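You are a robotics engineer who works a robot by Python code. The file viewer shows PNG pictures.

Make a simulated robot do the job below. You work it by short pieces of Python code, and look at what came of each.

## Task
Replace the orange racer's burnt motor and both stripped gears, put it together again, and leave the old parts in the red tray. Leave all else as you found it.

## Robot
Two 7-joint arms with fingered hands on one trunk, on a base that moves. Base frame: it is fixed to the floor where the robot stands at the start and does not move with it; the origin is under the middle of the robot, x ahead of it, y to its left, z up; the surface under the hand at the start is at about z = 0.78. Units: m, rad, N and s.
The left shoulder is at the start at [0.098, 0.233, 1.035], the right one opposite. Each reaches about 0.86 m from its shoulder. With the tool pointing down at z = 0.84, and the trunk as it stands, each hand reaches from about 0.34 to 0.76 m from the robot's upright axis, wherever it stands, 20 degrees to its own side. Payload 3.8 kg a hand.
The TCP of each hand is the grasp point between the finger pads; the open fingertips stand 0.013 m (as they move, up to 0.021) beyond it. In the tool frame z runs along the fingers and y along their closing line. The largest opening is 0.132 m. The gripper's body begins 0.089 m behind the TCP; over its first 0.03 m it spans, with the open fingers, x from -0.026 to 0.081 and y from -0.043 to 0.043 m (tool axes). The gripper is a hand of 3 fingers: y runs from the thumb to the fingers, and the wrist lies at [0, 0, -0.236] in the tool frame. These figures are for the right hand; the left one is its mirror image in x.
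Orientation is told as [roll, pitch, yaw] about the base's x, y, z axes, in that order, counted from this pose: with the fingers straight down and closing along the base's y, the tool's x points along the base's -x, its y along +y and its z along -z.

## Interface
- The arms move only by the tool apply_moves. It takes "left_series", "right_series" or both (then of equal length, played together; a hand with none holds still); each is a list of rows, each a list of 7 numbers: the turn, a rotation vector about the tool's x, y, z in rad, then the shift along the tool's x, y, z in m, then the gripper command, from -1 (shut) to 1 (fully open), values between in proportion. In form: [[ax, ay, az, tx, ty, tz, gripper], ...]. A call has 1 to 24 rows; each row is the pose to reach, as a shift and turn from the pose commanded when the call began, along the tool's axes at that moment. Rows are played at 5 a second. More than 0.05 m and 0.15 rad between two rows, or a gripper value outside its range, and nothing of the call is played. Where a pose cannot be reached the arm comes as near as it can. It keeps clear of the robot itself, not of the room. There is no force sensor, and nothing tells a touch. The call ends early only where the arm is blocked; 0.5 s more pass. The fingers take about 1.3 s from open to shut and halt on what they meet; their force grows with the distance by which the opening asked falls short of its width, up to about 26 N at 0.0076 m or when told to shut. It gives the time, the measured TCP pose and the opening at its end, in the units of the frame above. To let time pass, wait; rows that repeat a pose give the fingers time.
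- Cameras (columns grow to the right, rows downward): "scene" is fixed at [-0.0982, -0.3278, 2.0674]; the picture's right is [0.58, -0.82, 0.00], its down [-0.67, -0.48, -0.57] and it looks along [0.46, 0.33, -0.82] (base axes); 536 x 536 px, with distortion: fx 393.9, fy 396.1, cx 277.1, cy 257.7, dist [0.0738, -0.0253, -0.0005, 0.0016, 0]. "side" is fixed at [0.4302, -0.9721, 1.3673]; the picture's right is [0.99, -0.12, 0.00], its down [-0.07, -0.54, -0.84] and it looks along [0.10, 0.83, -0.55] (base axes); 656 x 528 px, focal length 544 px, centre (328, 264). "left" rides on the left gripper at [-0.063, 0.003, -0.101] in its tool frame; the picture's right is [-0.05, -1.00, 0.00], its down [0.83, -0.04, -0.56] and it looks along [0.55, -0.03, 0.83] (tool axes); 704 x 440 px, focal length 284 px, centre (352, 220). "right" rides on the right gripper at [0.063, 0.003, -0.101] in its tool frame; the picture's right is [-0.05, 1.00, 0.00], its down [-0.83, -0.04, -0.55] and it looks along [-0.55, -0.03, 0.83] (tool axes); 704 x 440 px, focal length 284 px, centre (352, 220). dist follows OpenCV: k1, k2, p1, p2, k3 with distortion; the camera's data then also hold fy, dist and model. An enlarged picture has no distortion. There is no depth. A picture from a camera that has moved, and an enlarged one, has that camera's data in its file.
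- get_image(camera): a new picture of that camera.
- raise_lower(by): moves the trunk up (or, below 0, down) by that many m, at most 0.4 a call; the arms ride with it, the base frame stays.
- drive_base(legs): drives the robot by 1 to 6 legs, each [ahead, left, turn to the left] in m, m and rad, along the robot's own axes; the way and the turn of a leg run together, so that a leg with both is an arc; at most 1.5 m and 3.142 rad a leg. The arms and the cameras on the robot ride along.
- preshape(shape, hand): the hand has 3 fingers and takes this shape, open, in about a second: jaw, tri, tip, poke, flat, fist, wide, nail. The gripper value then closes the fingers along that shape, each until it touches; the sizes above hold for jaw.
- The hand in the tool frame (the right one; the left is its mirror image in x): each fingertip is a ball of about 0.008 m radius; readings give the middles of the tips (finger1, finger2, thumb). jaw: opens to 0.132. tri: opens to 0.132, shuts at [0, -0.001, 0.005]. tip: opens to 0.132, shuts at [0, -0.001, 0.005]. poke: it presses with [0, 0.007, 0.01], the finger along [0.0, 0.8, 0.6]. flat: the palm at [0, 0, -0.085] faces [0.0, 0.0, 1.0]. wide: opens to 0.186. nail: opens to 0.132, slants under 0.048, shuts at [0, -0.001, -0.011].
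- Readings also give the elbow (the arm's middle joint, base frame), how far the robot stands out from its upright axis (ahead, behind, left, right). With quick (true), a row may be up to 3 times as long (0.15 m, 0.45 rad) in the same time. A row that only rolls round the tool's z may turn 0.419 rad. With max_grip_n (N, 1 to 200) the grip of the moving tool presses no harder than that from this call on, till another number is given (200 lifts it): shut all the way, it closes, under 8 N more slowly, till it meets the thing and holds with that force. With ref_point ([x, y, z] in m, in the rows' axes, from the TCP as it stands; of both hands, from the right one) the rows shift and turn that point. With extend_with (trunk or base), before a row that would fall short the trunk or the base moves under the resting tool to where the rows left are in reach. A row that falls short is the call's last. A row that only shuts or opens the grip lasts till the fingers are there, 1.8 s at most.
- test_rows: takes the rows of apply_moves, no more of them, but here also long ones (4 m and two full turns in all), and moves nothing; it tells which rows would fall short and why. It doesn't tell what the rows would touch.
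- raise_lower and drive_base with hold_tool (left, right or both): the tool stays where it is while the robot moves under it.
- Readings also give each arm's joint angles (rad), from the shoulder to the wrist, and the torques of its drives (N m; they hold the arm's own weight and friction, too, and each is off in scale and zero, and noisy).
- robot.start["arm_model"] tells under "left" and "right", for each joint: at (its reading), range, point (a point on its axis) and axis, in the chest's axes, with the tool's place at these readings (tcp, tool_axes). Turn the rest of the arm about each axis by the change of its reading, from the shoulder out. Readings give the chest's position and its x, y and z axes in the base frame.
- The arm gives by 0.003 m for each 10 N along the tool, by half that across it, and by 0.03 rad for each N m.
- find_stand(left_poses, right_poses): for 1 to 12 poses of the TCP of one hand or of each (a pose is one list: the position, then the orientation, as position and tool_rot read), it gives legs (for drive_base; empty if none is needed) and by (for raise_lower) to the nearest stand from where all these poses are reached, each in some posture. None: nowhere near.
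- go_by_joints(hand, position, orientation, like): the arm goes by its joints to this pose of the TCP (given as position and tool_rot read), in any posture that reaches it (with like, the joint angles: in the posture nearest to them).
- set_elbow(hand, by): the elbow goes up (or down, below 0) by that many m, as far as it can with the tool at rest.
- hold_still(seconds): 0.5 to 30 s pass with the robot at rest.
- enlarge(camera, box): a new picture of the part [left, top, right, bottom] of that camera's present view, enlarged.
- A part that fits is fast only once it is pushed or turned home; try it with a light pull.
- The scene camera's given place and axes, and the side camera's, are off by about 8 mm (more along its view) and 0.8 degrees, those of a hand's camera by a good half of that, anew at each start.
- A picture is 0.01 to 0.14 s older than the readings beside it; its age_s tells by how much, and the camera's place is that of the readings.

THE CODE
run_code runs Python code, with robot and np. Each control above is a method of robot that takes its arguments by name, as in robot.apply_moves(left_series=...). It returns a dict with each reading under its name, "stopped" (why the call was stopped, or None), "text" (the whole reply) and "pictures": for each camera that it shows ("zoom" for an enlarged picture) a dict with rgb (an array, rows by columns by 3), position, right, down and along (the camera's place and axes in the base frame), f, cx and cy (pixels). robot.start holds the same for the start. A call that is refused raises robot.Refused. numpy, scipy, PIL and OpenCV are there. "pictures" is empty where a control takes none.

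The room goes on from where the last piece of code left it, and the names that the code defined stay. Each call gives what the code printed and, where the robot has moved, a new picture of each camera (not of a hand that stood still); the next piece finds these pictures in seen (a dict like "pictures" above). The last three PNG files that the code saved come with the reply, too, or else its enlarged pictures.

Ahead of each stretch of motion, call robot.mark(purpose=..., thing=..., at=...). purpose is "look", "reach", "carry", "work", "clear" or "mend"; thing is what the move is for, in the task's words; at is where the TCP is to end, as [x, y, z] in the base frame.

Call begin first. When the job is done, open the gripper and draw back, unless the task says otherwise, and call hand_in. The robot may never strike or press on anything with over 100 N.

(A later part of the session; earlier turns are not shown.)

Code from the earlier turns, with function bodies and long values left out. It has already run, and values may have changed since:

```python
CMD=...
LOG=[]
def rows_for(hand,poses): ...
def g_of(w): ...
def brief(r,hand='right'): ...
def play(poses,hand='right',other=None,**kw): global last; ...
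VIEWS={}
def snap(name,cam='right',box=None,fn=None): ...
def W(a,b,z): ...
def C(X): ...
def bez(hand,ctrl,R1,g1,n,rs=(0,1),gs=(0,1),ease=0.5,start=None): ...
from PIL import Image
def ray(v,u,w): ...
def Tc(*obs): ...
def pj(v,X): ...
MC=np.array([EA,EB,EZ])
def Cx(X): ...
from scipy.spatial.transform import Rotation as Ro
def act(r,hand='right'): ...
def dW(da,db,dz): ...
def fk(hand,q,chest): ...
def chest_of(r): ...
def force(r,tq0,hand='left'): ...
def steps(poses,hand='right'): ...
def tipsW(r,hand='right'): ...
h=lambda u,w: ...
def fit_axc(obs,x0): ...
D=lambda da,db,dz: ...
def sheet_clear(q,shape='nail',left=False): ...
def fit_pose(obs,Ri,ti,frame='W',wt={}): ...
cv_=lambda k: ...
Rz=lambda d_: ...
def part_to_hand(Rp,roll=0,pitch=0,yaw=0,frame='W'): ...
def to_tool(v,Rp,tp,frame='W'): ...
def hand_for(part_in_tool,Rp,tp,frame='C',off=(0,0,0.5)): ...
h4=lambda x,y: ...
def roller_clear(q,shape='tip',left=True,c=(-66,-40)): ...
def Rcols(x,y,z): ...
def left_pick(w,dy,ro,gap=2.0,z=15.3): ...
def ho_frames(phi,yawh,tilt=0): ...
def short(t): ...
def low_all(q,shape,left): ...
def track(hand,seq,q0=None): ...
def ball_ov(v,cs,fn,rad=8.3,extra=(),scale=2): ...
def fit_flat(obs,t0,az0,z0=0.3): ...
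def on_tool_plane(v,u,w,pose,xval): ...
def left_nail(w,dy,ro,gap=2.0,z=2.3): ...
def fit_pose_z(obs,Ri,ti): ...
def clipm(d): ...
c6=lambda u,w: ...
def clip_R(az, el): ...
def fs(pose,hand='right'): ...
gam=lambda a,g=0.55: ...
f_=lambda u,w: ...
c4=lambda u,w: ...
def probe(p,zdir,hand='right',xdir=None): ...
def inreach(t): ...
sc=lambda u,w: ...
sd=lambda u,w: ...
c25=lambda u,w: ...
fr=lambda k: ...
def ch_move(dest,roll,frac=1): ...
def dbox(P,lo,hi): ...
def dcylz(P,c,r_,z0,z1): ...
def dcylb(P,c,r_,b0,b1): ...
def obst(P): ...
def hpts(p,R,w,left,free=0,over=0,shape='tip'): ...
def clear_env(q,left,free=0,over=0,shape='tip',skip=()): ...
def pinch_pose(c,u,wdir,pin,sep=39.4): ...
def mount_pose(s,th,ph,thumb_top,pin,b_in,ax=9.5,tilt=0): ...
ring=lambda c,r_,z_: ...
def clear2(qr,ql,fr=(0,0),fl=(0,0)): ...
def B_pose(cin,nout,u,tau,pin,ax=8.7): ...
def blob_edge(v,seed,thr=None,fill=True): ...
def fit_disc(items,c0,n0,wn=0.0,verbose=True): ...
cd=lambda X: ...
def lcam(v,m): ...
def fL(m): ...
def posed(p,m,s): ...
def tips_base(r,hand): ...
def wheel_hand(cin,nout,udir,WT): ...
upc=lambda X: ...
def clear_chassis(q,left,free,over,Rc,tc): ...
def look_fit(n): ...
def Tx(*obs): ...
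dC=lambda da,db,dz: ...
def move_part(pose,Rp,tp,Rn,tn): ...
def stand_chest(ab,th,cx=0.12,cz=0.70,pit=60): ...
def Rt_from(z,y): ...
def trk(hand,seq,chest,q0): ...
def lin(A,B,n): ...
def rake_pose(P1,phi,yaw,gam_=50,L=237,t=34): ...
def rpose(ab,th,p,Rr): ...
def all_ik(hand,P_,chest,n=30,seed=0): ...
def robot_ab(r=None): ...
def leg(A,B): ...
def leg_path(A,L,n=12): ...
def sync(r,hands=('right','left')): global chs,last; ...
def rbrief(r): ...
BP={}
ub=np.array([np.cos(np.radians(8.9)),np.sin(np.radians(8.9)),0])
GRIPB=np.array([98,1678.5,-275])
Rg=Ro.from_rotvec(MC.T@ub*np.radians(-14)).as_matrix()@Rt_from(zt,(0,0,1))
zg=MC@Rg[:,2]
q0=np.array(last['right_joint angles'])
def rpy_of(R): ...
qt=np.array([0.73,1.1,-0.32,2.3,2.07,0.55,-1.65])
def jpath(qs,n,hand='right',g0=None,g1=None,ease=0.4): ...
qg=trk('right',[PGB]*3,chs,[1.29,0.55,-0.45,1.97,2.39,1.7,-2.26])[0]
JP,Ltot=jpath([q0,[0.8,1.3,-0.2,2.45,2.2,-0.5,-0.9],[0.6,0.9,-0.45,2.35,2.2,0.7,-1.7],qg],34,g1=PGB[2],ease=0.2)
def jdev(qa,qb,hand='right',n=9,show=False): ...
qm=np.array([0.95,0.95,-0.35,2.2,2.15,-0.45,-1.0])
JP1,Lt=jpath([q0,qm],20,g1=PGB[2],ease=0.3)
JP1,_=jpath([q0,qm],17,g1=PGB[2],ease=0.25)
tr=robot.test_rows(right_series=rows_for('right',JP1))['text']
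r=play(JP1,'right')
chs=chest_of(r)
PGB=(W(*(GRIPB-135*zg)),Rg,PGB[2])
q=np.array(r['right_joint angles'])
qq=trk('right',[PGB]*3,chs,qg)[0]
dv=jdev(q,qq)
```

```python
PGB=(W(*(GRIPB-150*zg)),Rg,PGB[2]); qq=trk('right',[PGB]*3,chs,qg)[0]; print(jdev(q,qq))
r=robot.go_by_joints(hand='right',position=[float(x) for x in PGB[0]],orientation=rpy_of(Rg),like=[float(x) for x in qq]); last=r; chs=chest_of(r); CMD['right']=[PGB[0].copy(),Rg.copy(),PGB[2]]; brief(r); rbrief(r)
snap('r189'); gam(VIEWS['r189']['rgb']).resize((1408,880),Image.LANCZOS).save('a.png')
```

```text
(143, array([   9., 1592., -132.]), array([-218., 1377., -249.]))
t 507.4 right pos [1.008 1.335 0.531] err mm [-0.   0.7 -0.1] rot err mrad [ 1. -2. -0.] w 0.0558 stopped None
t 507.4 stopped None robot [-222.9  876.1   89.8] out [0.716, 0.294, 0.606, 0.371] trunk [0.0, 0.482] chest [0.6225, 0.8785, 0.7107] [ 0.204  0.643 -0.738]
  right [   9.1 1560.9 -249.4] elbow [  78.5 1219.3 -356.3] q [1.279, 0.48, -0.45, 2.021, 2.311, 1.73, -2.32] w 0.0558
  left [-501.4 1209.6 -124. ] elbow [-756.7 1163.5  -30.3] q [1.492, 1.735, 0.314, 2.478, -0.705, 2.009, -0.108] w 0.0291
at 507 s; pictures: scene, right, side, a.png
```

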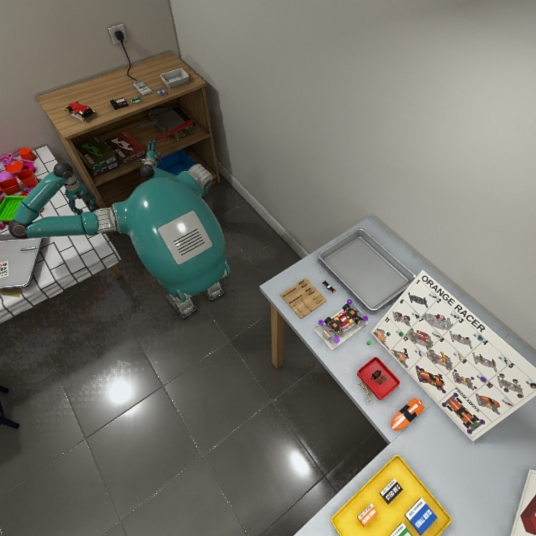

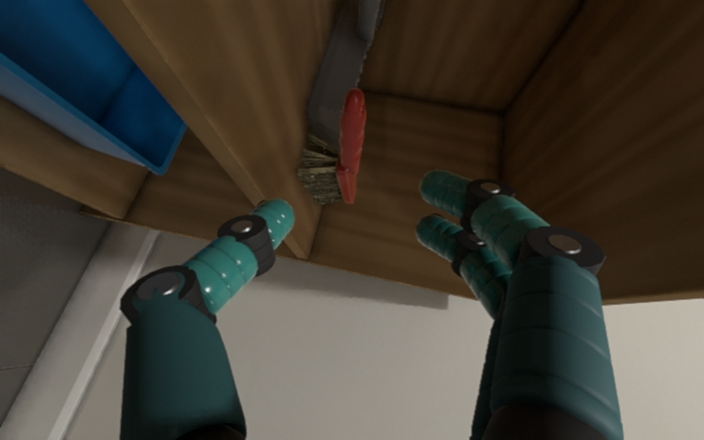

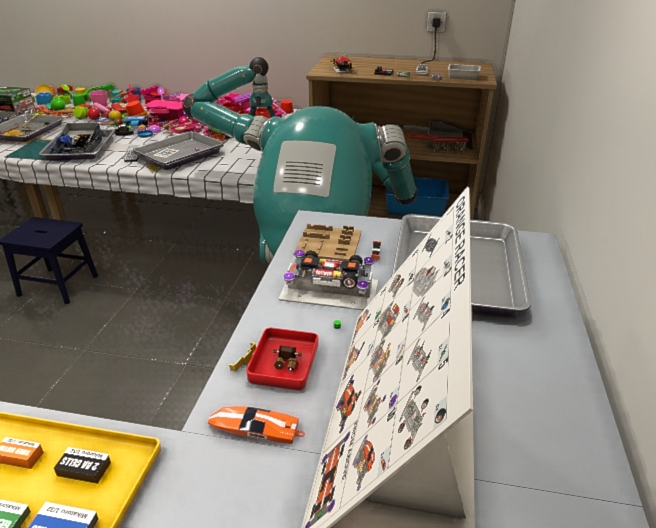

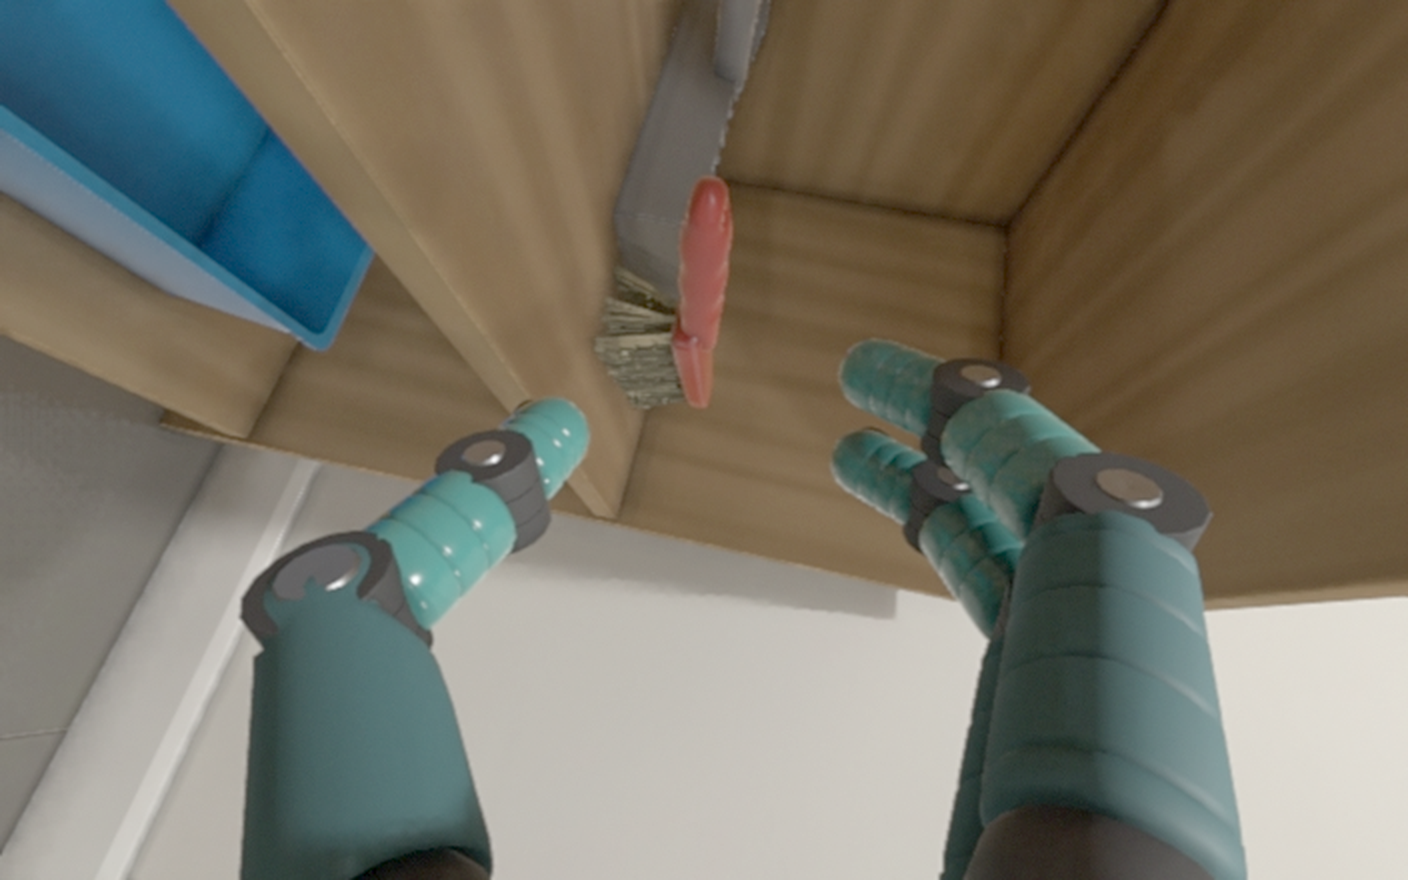

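```python
snap('r189z','right',[250,75,450,215]); im=gam(VIEWS['r189z']['rgb']).resize((1408,880),Image.LANCZOS)
from PIL import ImageDraw
dr=ImageDraw.Draw(im)
for k,X in BP.items():
    (u,w),_=pj('r189z',W(*X)); u=(u+.5)*2; w=(w+.5)*2; dr.line([u-6,w,u+6,w],fill=(0,255,0)); dr.line([u,w-6,u,w+6],fill=(0,255,0)); dr.text((u+5,w+3),k,fill=(0,0,255))
im.save('a.png')
```

```text
at 507 s; pictures: a.png
```

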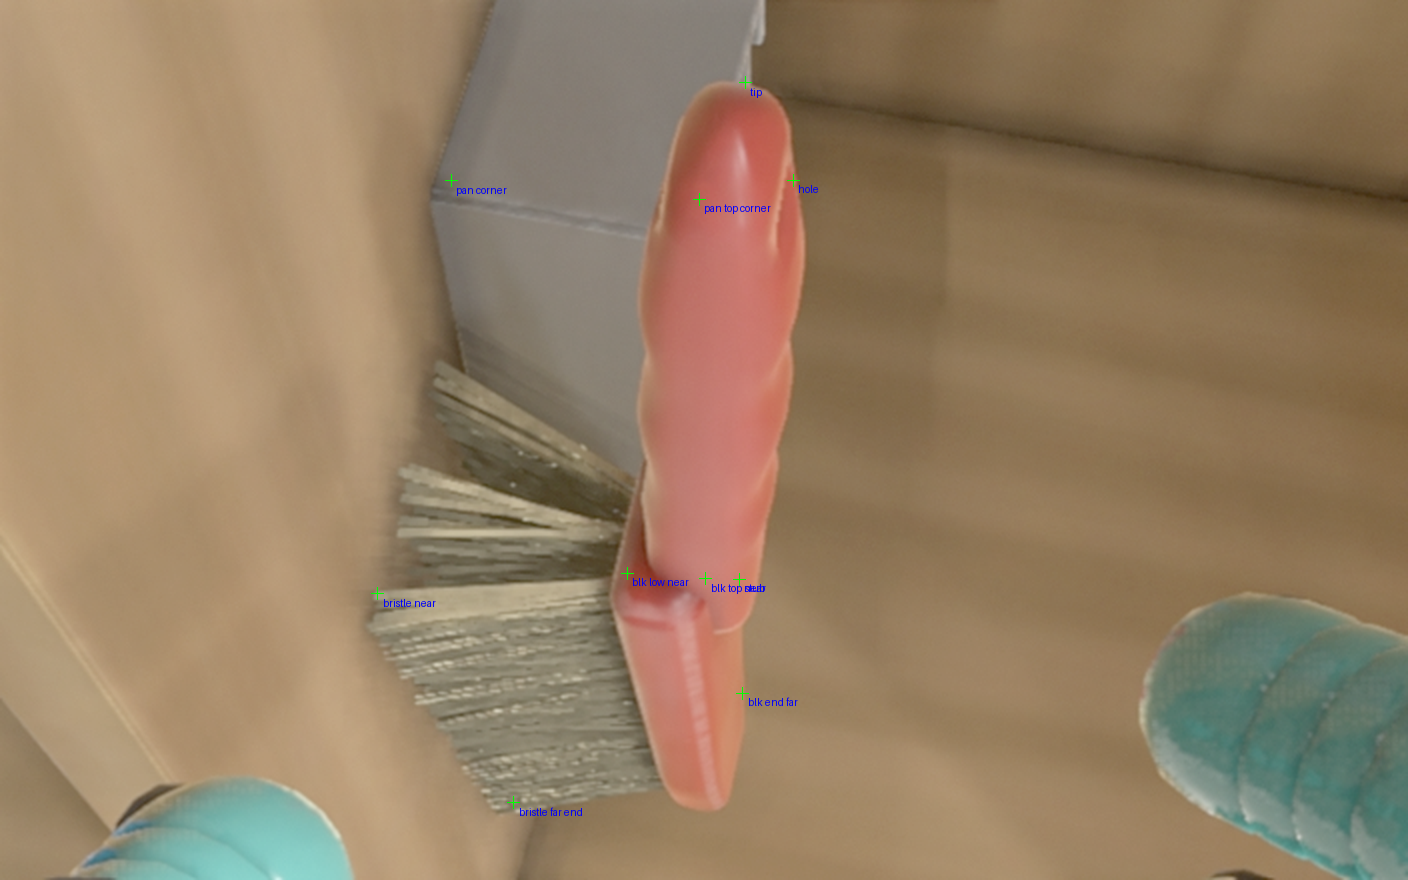

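```python
for nm,a_,b_,c_,d_ in [('tip',(998,465),(1067,437),(1131,403),(738,100)),('hole',(948,482),(1012,460),(1063,434),(784,205)),('blk low near',(592,450),(602,397),(581,333),(620,610)),('bristle near',(580,338),(594,242),(570,130),(370,628)),('bristle far end',(157,410),(118,318),(18,205),(495,812)),('pan corner',None,(750,389),(756,275),(432,195))]:
    ob=[(v,*h(*uv)) for v,uv in zip(('r186z','r187z','r188z','r189z'),(a_,b_,c_,d_)) if uv]; BP[nm]=Tx(*ob); print(nm,Tc(*ob))
# handle axis: meet rays with the upright plane through the handle
o_=np.array([48.5,1669.5,0]); nrm=np.array([-ub[1],ub[0],0])
def on_plane(v,uv,o_,nrm):
    o,d=ray(v,*uv); co=Cx(o); cd=MC@d; t=(o_-co)@nrm/(cd@nrm); return np.round(co+cd*t,1)
for l_,r_ in [((640,290),(802,290)),((645,355),(790,355)),((638,410),(791,410)),((643,500),(774,500))]:
    print(on_plane('r189z',h(*l_),o_,nrm),on_plane('r189z',h(*r_),o_,nrm))
for v,pp in [('r186z',[(880,440),(880,517),(800,450),(800,530)]),('r188z',[(980,352),(980,467),(850,355),(850,476)])]: print([on_plane(v,h(*x),o_,nrm) for x in pp])
```

```text
tip (array([  48.7, 1669.7, -271.7]), [1.43, 0.35, 1.44, 1.23])
hole (array([  63.6, 1670.1, -265.6]), [1.78, 0.86, 1.42, 1.79])
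blk low near (array([ 174.5, 1673.2, -292. ]), [2.52, 0.74, 2.01, 3.44])
bristle near (array([ 182.2, 1663.8, -337.6]), [2.68, 0.87, 1.42, 3.41])
bristle far end (array([ 327.2, 1689.2, -338.2]), [1.44, 1.24, 2.12, 4.11])
pan corner (array([ 143.2, 1728.8, -337.7]), [1.44, 1.37, 2.77])
[  94.5 1676.7 -287.9] [  87.2 1675.6 -265. ]
[ 112.6 1679.5 -288.7] [ 105.  1678.3 -266.7]
[ 130.8 1682.4 -291.4] [ 121.5 1680.9 -266.5]
[ 165.3 1687.8 -293.5] [ 155.  1686.2 -269.5]
[array([  86.1, 1675.4, -291.1]), array([  85.7, 1675.3, -255.3]), array([ 111.4, 1679.3, -292.4]), array([ 109.9, 1679.1, -255.1])]
[array([  80.8, 1674.6, -285.8]), array([  80.5, 1674.5, -260.8]), array([ 110.9, 1679.3, -288.3]), array([ 109.2, 1679. , -261.6])]
at 507 s; pictures: none, as the robot has not moved
```

```python
GRIPB=np.array([98,1677,-275.5]); GB=(W(*(GRIPB-2*zg)),Rg,g_of(0.050))
seq=bez('right',[GB[0]],Rg,GB[2],9,ease=0.8); print(steps(seq),trk('right',seq,chs,last['right_joint angles']))
tr=robot.test_rows(right_series=rows_for('right',seq))['text']; print(tr); assert 'every row is in reach' in tr
r=play(seq,'right'); rbrief(r); print(tipsW(r))
snap('r190'); gam(VIEWS['r190']['rgb']).resize((1408,880),Image.LANCZOS).save('a.png')
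snap('s190','side',[385,105,485,175]); gam(VIEWS['s190']['rgb']).save('b.png')
```

```text
(np.float64(0.022771709246585708), np.float64(0.0)) (array([ 1.363,  0.606, -0.297,  1.626,  2.499,  1.372, -2.174]), 0.29, 0.0, array([  17., 1047.,  -88.]), array([ 113., 1249., -322.]), array([ -43., 1489., -235.]))
every row is in reach
right fingertips at the last pose, as now bent (base frame): [[1.124, 1.439, 0.537], [1.139, 1.42, 0.541], [1.128, 1.412, 0.468]]
t 510.2 right pos [1.126 1.419 0.505] err mm [0.1 1.  0.7] rot err mrad [ 2. -2.  1.] w 0.0495 stopped None
t 510.2 stopped None robot [-222.9  876.1   89.8] out [0.83, 0.294, 0.606, 0.41] trunk [0.0, 0.482] chest [0.6222, 0.879, 0.7098] [ 0.204  0.643 -0.738]
  right [  96.7 1676.4 -274.5] elbow [ 112.4 1249.4 -319.5] q [1.363, 0.611, -0.3, 1.627, 2.501, 1.374, -2.169] w 0.0495
  left [-501.4 1209.6 -124. ] elbow [-756.7 1163.5  -30.3] q [1.492, 1.735, 0.314, 2.478, -0.705, 2.009, -0.108] w 0.0291
[array([  88.9, 1694.8, -245.7]), array([ 108.1, 1680.9, -240.9]), array([ 100.2, 1671.1, -308.3])]
at 510 s; pictures: scene, right, side, a.png, b.png
```

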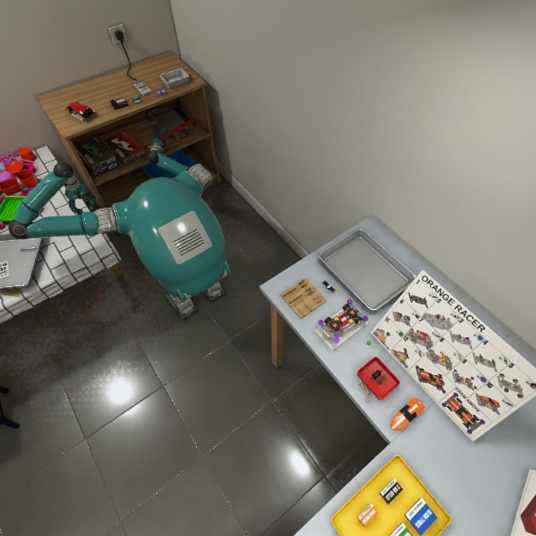

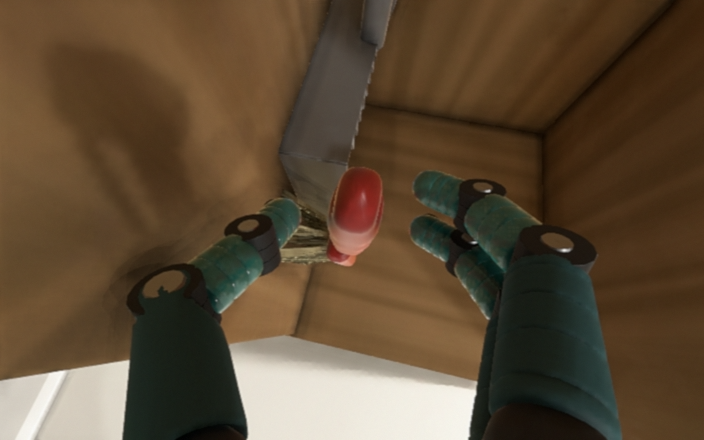

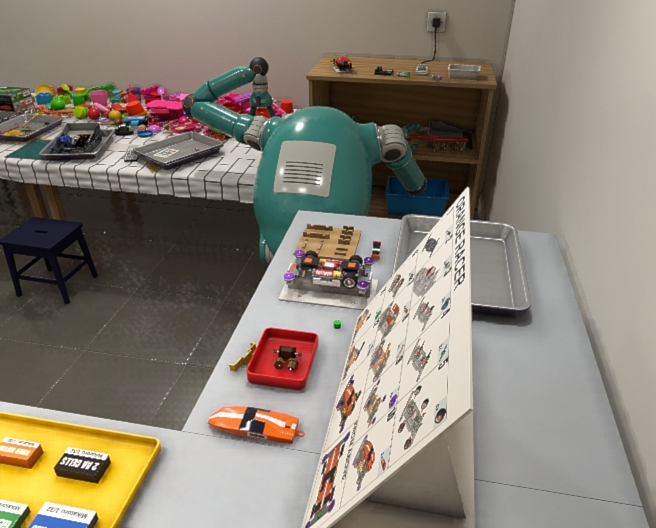

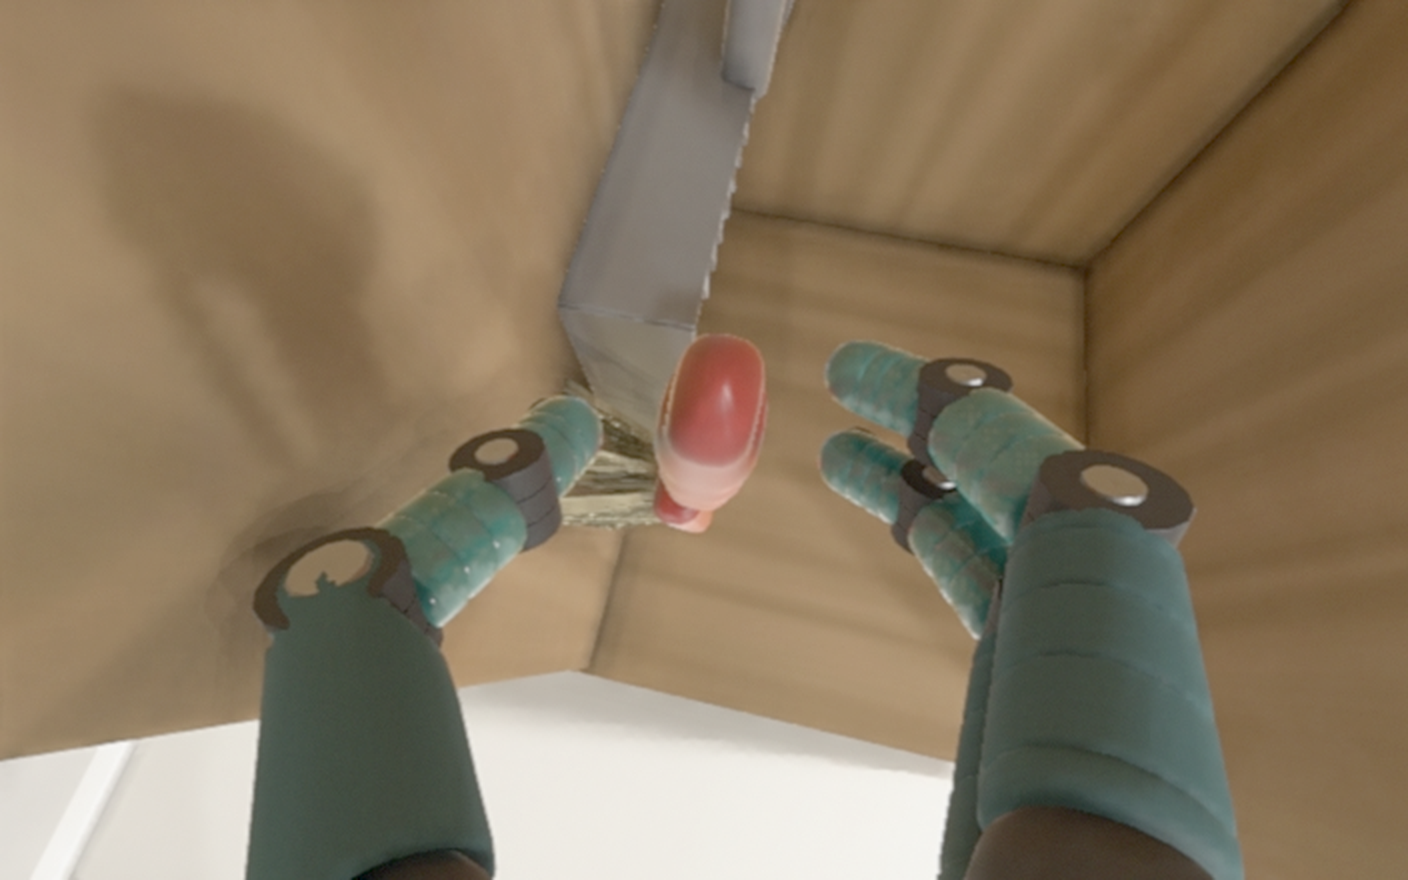

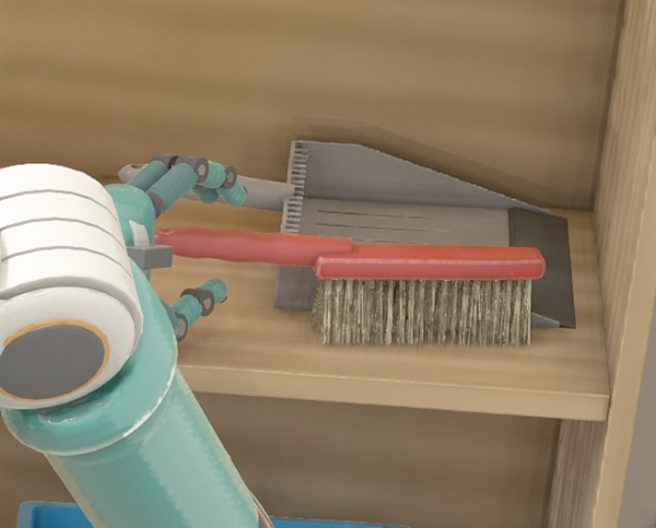

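```python
r=play([(GB[0],Rg,g_of(0.008)),(GB[0],Rg,g_of(0.008))],'right',max_grip_n=200); print(r['right_fingertips'])
snap('r191'); gam(VIEWS['r191']['rgb']).resize((1408,880),Image.LANCZOS).save('a.png')
snap('s191','side',[385,105,485,175]); gam(VIEWS['s191']['rgb']).save('b.png')
```

```text
t 511.7 right pos [1.126 1.419 0.503] err mm [-0.1  0.8 -1.5] rot err mrad [-1. -1. -2.] w 0.0215 stopped None
[[0.0122, 0.0162, 0.0032], [-0.0126, 0.0149, 0.0042], [0.0, -0.017, 0.0029]]
at 512 s; pictures: scene, right, side, a.png, b.png
```

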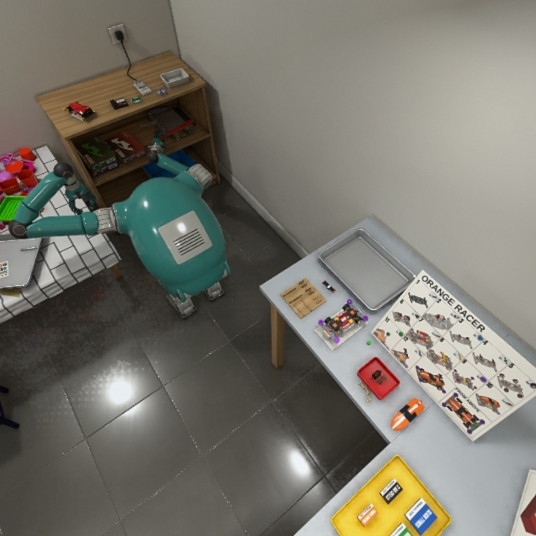

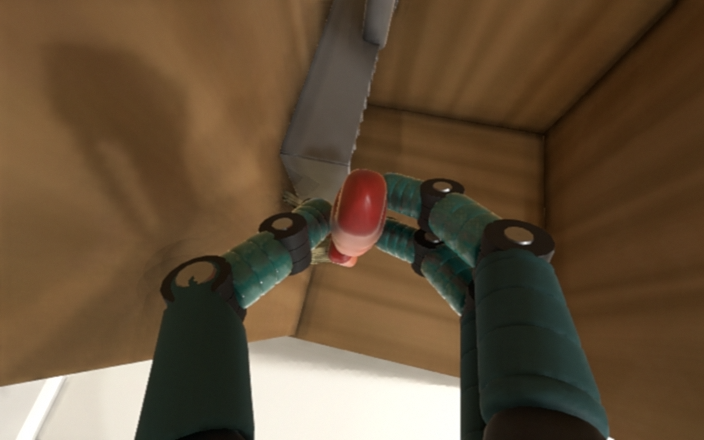

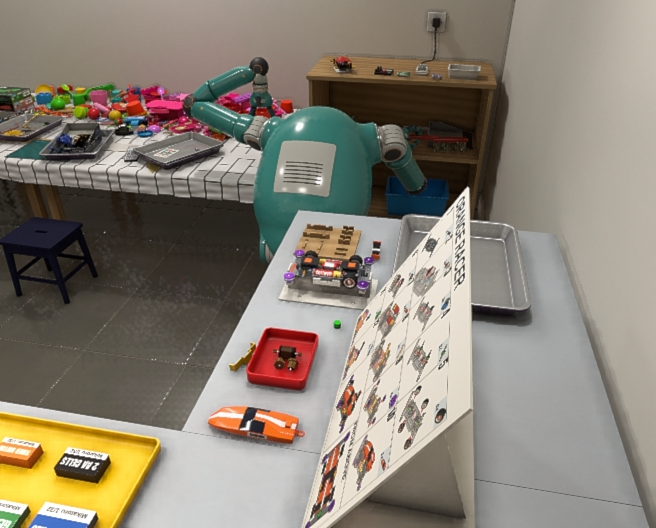

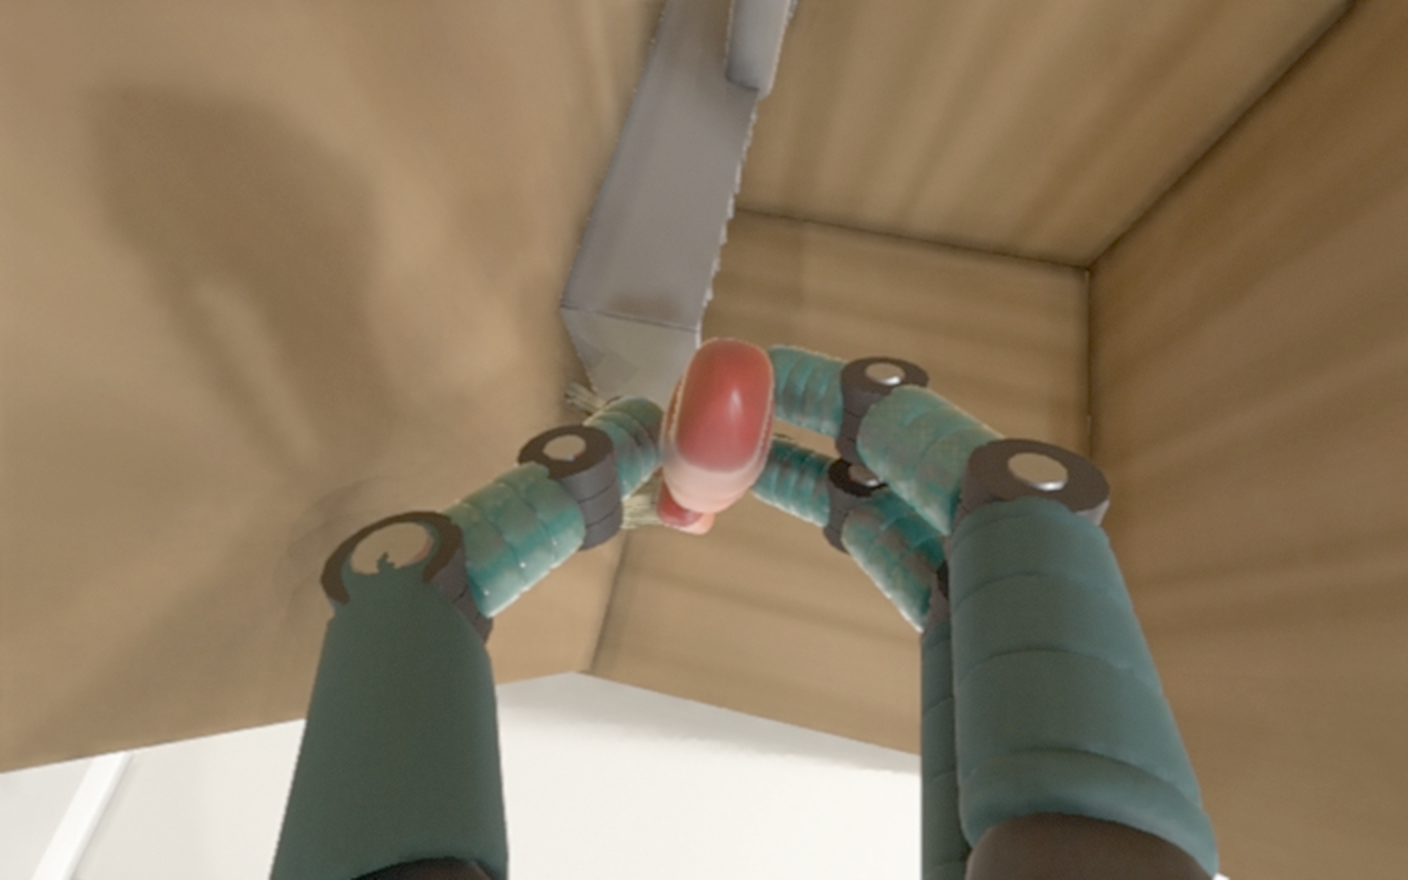

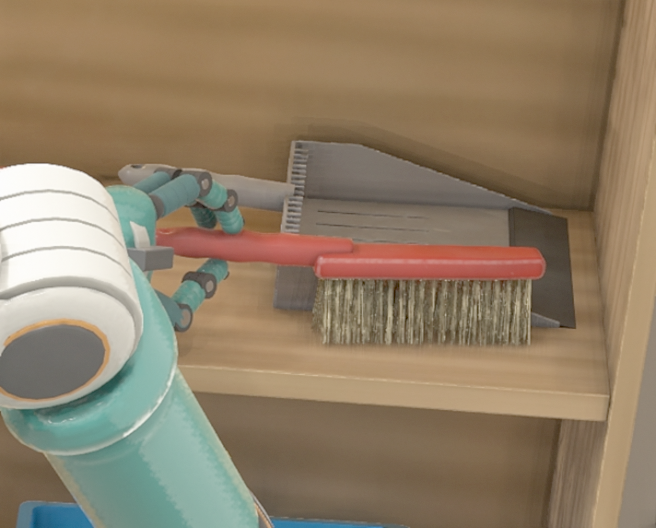

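```python
GB_ACT=act(last); GBR=(GB[0].copy(),Rg.copy(),CMD['right'][2])
# brush model in its shelf place (table mm)
vb=np.array([-ub[1],ub[0],0]); e0=np.array([48.7,1669.7,0])
BRM={k:e0+ub*x+vb*y+np.array([0,0,z]) for k,(x,y,z) in dict(butt=(0,0,-272),blkNT=(126,-17,-278),blkFT=(126,17,-278),endNT=(282,-15,-282),endFT=(282,15,-282),endNL=(282,-15,-295),endFL=(282,15,-295),briN=(278,-25,-338),briF=(278,27,-338),briN0=(131,-27,-338),briF0=(131,27,-338)).items()}
BRT={k:GB_ACT[1].T@(W(*v)-GB_ACT[0]) for k,v in BRM.items()}
def brush_pts(P_): return {k:Cx(P_[0]+P_[1]@v) for k,v in BRT.items()}
seq=bez('right',[GB[0]+dW(0,0,12),GB[0]+dW(0,-8,25)],None,None,5,ease=0.7)
robot.mark(purpose='mend',thing='hand brush, carried to the fallen wheel',at=[float(x) for x in seq[-1][0]])
r=play(seq,'right'); print(r['right_fingertips'])
snap('r192'); gam(VIEWS['r192']['rgb']).resize((1408,880),Image.LANCZOS).save('a.png')
snap('s192','side',[385,105,485,175]); gam(VIEWS['s192']['rgb']).save('b.png')
```

```text
t 513.1 right pos [1.126 1.418 0.511] err mm [  1.7   7.7 -18.5] rot err mrad [-10.  19.   9.] w 0.0172 stopped None
[[0.0114, 0.0111, 0.0029], [-0.012, 0.0058, 0.0023], [-0.0001, -0.0253, 0.0062]]
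at 513 s; pictures: scene, right, side, a.png, b.png
```

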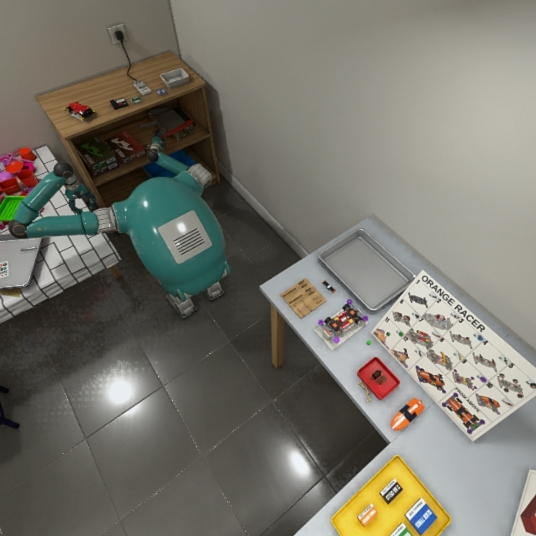

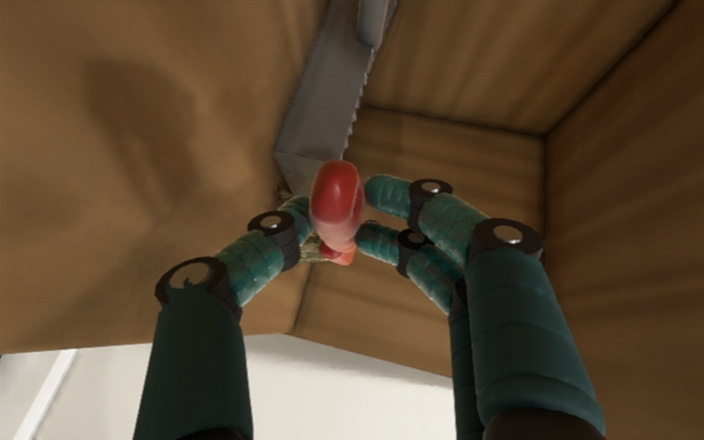

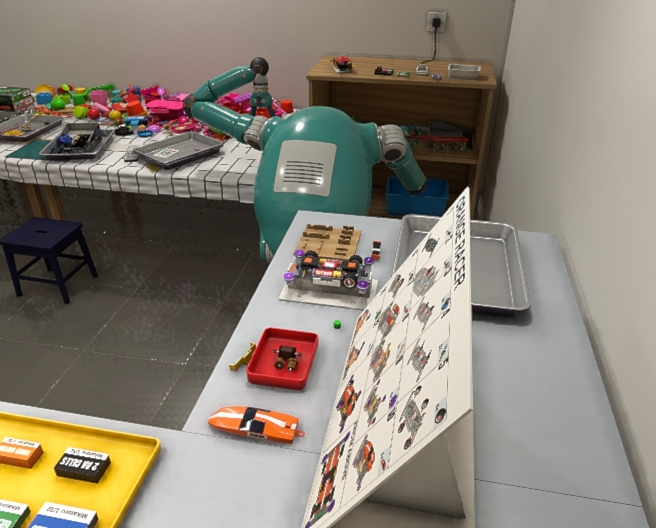

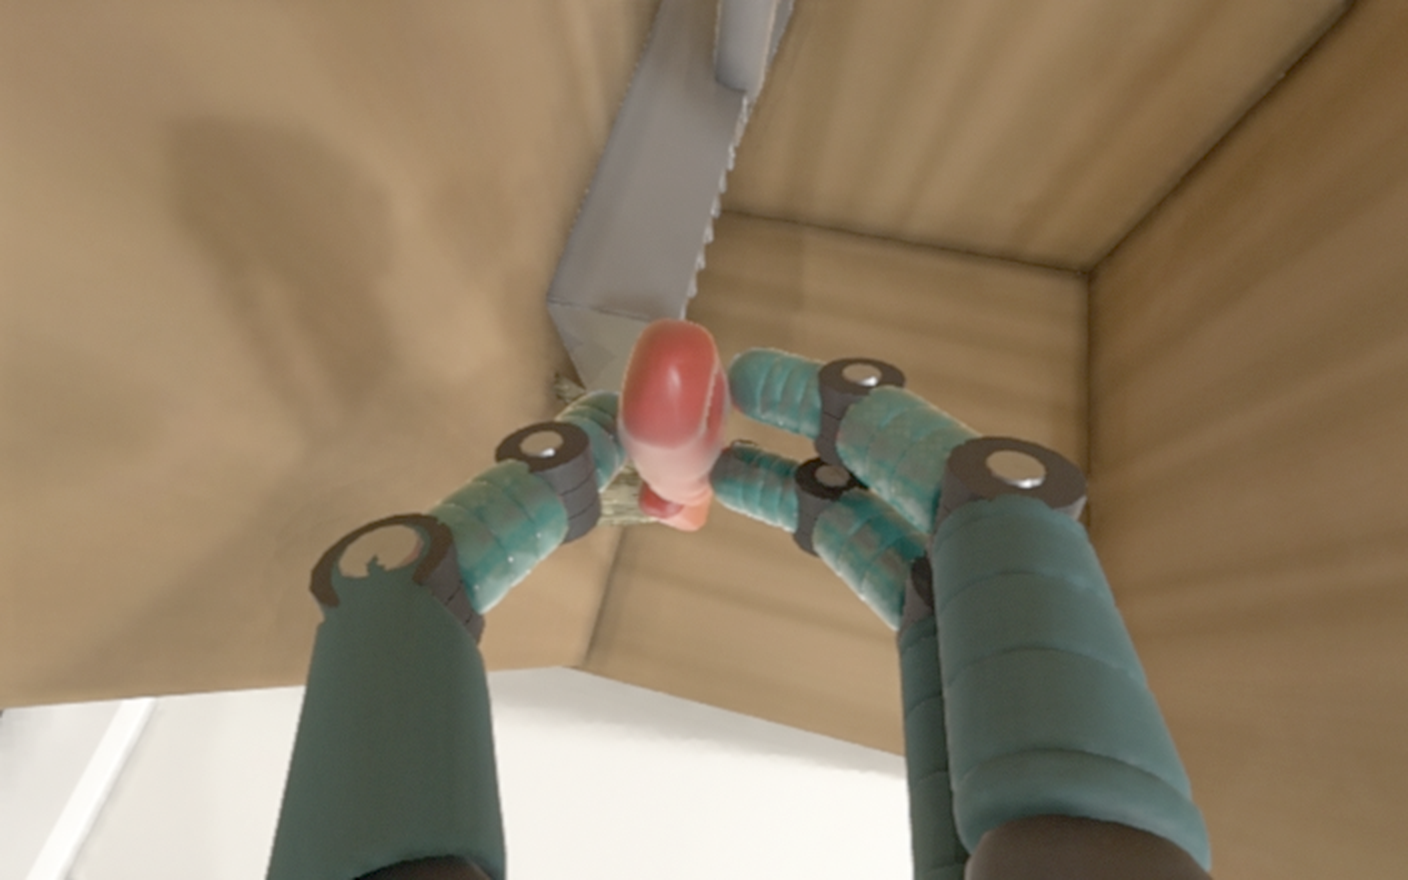

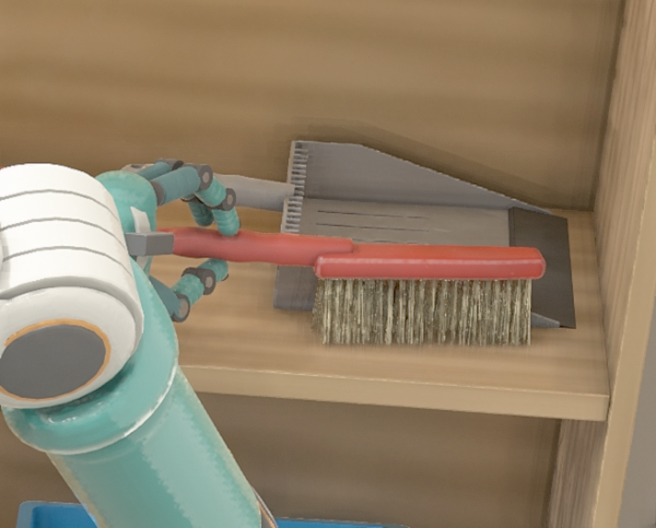

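```python
rr=last; tqb=np.array(LOG[-2][2]['right_joint torques']); print('force on lift',force(rr,tqb,'right'),rr['text'][-400:])
robot.mark(purpose='clear',thing='hand brush',at=[float(x) for x in GB[0]])
r=play([(GB[0]+dW(0,-2,8),Rg,g_of(0.008)),(GB[0],Rg,g_of(0.02)),(GB[0],Rg,g_of(0.050))],'right'); print(r['right_fingertips'],tipsW(r))
snap('r193'); snap('s193','side',[385,105,485,175]); gam(VIEWS['s193']['rgb']).save('b.png')
```

```text
force on lift [  1.2 -34.7  24.4] 96, 8.14, 19.58, -5.9, 0.33, -0.43]
right_elbow: [1.0157, 1.0087, 0.4581]
right joints allow a turn about the tool's z of: [6.109, -1.047]
trunk travel left (down, up): [0.0, 0.482]
robot x, y, heading: [0.5808, 0.7557, 1.266]
stands out: [0.821, 0.292, 0.605, 0.412]
chest position: [0.6236, 0.8804, 0.7093]
chest axes: [[0.2023, 0.6409, -0.7405], [-0.9534, 0.3018, 0.0008], [0.224, 0.7058, 0.6721]]
t 514.7 right pos [1.127 1.417 0.505] err mm [ 0.2 -0.8 -0. ] rot err mrad [ 2. -1. -1.] w 0.0495 stopped None
[[0.012, 0.0327, 0.0047], [-0.0127, 0.0332, 0.0044], [0.0004, -0.0346, 0.0043]] [array([  89.2, 1693. , -246.3]), array([ 108.9, 1678.8, -241.6]), array([ 100.8, 1670.1, -309.6])]
at 515 s; pictures: scene, right, side, b.png
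```

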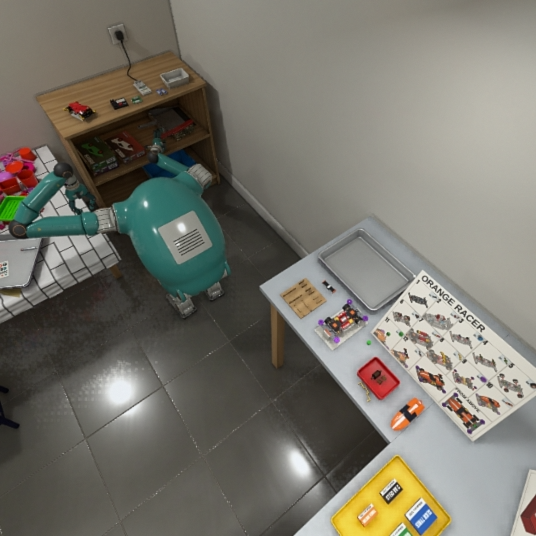

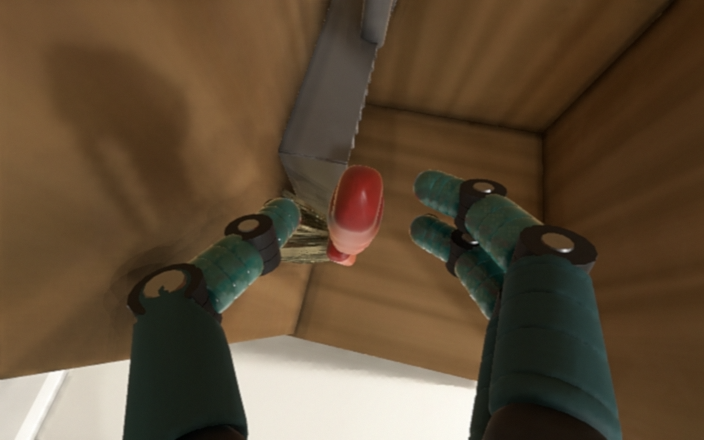

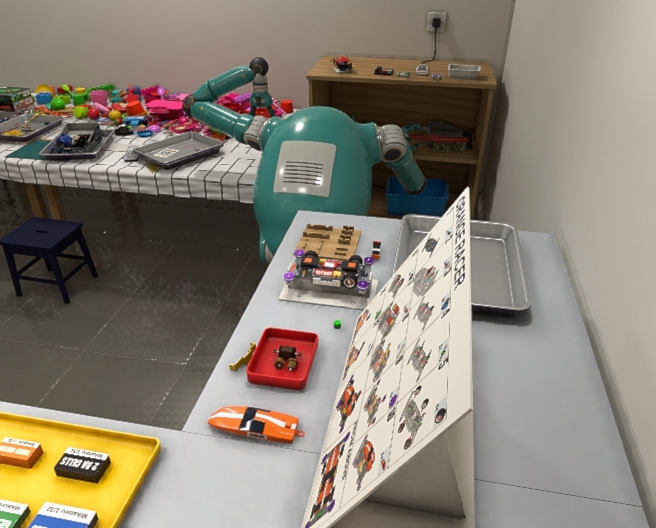

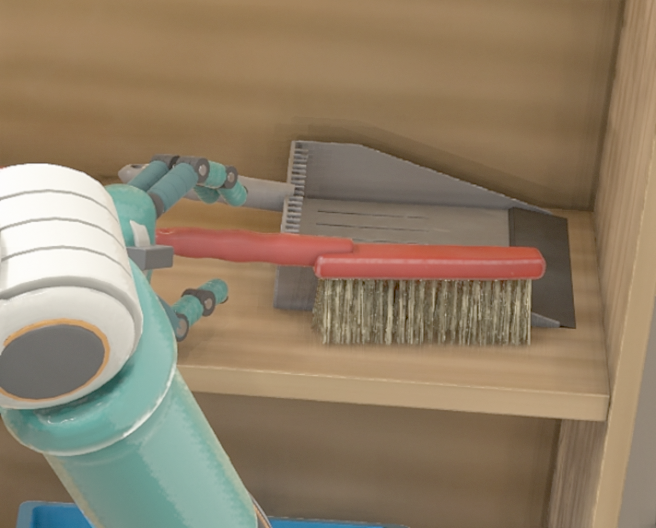

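```python
print(list(VIEWS.keys()))
snap('sT1','side',[190,385,320,465]); Image.fromarray(VIEWS['sT1']['rgb']).resize((1312,1056),Image.LANCZOS).save('a.png')
snap('cT1','scene',[270,265,340,330]); Image.fromarray(VIEWS['cT1']['rgb']).resize((1072,1072),Image.LANCZOS).save('b.png')
snap('cT2','scene',[250,200,536,536]); Image.fromarray(VIEWS['cT2']['rgb']).resize((1072,1072),Image.LANCZOS).save('c.png')
```

```text
['side0', 'right0', 'scene0', 'left0', 'left0b', 'r0full', 'l0full', 'r0a', 'r0b', 'r0c', 'r1full', 'r1a', 'r1b', 'r1c', 'r1d', 'r1e', 'r1f', 'r1g', 'r2full', 'r2a', 'r2b', 'r2c', 'r2d', 'r2e', 's2a', 'c2a', 'l2a', 'l2b', 'l2c', 'l2d', 'c2b', 'r2t', 's2t', 'l2t', 'c2map', 'r3t', 's3t', 'r3u', 'l3a', 'r4t', 's4t', 'r5t', 's5t', 'l5', 's5a', 'c5a', 's6a', 'l6', 'c6a', 's7a', 's7b', 'l7', 'l7z', 'c7', 'l8z', 's9a', 'r9t', 's10a', 'l10', 's11a', 'l11', 'r11t', 's12a', 'l12', 'r12t', 'l12z', 's12b', 'r12b', 'r12c', 'l13z', 'r13t', 'r13b', 'r13c', 'r14t', 'r15t', 's15', 'r16t', 'r17t', 's17', 'r18t', 's18', 'r19t', 's19', 'r20t', 'r21t', 's21', 'r22t', 's22', 's22z', 'r22z', 'c22', 's23z', 'r23t', 'c23', 'r24t', 's24z', 'r25t', 's25z', 'r26t', 's26z', 'r27t', 's27z', 'r28t', 's29', 'l29', 'r29a', 'r29b', 'r30a', 'r30b', 's30', 'r31a', 'l31', 's31', 'r31b', 's32', 's32b', 'c32', 'r33', 'r34', 's34', 'r35a', 'r35b', 'r35c', 'r35d', 's35', 'l35', 'r36', 's36', 'r37', 's37', 'l37', 's37b', 'r38', 's38', 'l38', 'r39', 's39', 'r40', 's40', 'r41', 's41', 'l41', 'r42', 's42', 'r43', 's43', 'c43', 's43z', 'c43z', 'l43z', 'r44', 'l44', 's44', 'r44b', 'r44c', 's44z', 'r44d', 'r44e', 'r45', 's45', 'l45', 'r46', 's46', 'l46', 'r47', 's47', 'l47', 'r48', 's48', 'l48', 'r49', 's49', 'l49', 'r50', 's50', 'l50', 'r51', 's51', 'r52', 'r53', 's53', 'r54full', 's54', 'c54', 'r55', 's55',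 'r55b', 'r55c', 'r55d', 'r56', 's56', 'r57', 's57', 'r58', 's58', 'r58b', 'r58c', 's58b', 'r59', 's59', 'r59b', 'r59c', 's59b', 's59c', 'r59d', 'l59', 'r60', 's60', 'r61', 's61', 's61b', 'r62', 's62', 'l62', 'r62b', 'r62c', 'l62b', 'r63', 's63', 'l63', 'r64', 's64', 'l64', 'r65', 's65', 'l65', 'r66', 's66', 'l66', 'r67', 's67', 'l67', 'r68', 's68', 'l68', 'r68b', 'r69', 's69', 'r70', 's70', 'r70f', 's70f', 'r71', 's71', 'r71f', 'r71b', 'r72', 'r72b', 's72', 'r72c', 's72c', 'c72c', 'r73', 's73', 'r74', 's74', 'r75', 's75', 's75f', 'r75f', 'r76', 'r76b', 's76', 'r77', 's77', 'r78', 's78', 'l78', 'r79', 's79', 'l79', 'r80', 's80', 'l80', 's80b', 's80c', 'c80', 'r81', 'r81b', 's81', 'r81c', 'r81d', 'r82', 's82', 'l82', 'r83', 's83', 'l83', 'r84', 's84', 'c84', 'r85', 's85', 's85b', 'r86', 'r87', 's87', 'r87w', 's87c', 'r88', 's88', 'r88c', 'r88d', 'r89', 's89', 'r90', 's90', 's90b', 'r90b', 'c90', 'r91', 's91', 's92', 'r92', 's93', 'r94', 's94', 's94b', 'r95', 'r95b', 'r96', 's96', 'r97', 'r97f', 's97', 'r97g', 'r97h', 'r98', 'r99', 'r100', 's100', 'r101', 's101', 'r102', 's102', 'r103', 's103', 'r104', 's104', 'r105', 's105', 'r106', 'r107', 's107', 'r108', 'r108f', 's108', 'r109', 'r109w', 'r110', 's110', 's110z', 'c110', 'c110z', 'r110f', 'r110a', 'r110b', 'r110c', 'r111', 's111', 'r111z', 'r112', 's112', 'r113', 's113', 'r114', 'r115', 's115', 's115f', 's115r', 'r115x', 'r116', 'r117', 'r118', 's118', 'r119', 's119', 'r120', 's120', 'r121', 's121', 'r122', 's122', 'c122', 'c122b', 'c122c', 'r123', 's123', 'r124', 's124', 's125f', 'c125f', 'r125', 's125', 'r126', 's126', 'r127', 'r128', 's128', 'r129', 's129', 'r130', 's130', 'r130c', 's130c', 'r131', 's131', 'r132', 's132', 'r133', 's133', 'r134', 's134', 'r135', 's135', 'r136', 's136', 'r137', 's137', 'r138', 's138u',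 'l138', 'l139', 's139', 'l140', 's140', 'l141', 's141', 's141z', 'l142', 's142', 'l142r', 'l143', 's143', 's143z', 'l143z', 'l144', 's144', 'r145', 'l145', 'r145b', 'r146', 'l146', 'r147', 'l147', 'r148', 'l148', 's150', 'c150', 'r150', 'r151', 's151', 'r151b', 's151z', 'r152', 's152', 'r153', 's153', 's153z', 'r153b', 'r154', 's154', 's155', 's155z', 'r156', 's156', 's156a', 'c156', 'l156', 'c156a', 'r156f', 's156b', 'r156w', 'r156x', 'c156f', 'l156a', 'l156b', 'r156y', 'c157a', 's157a', 'l157a', 's157f', 's158', 'c158', 'l158', 'r159', 's159', 'l159', 'r160', 's160', 'r161', 's161', 'r162', 's162', 'c162', 's163', 'c163', 's164', 'r164', 's164w', 'r164b', 'r165', 's165', 'r166', 's166', 'r167', 's167', 'l167', 'r168', 'l168', 's168', 'l168b', 'r168c', 'l169', 'r169', 'l170', 'r170', 'l171', 'r171', 's171', 'r172', 's172', 'l172', 'r173', 's173', 'r174', 's174', 'r175', 's175', 'r176', 's176', 'r176b', 'l176', 'r177', 's177', 'r178', 's178', 'r179', 's179', 'r179f', 'r180', 's180', 'r181', 's181', 'r182', 's182', 'r183', 's183', 's183h', 'lW1', 'sB1', 'cB1', 'r184', 's184', 'cRoom', 'r185', 'r186', 'r186z', 'l186', 's186', 'c186', 'r187', 'r187z', 'l187', 'r188', 'r188z', 's188z', 'r189', 'r189z', 'r190', 's190', 'r191', 's191', 'r192', 's192', 'r193', 's193']
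at 515 s; pictures: a.png, b.png, c.png
```

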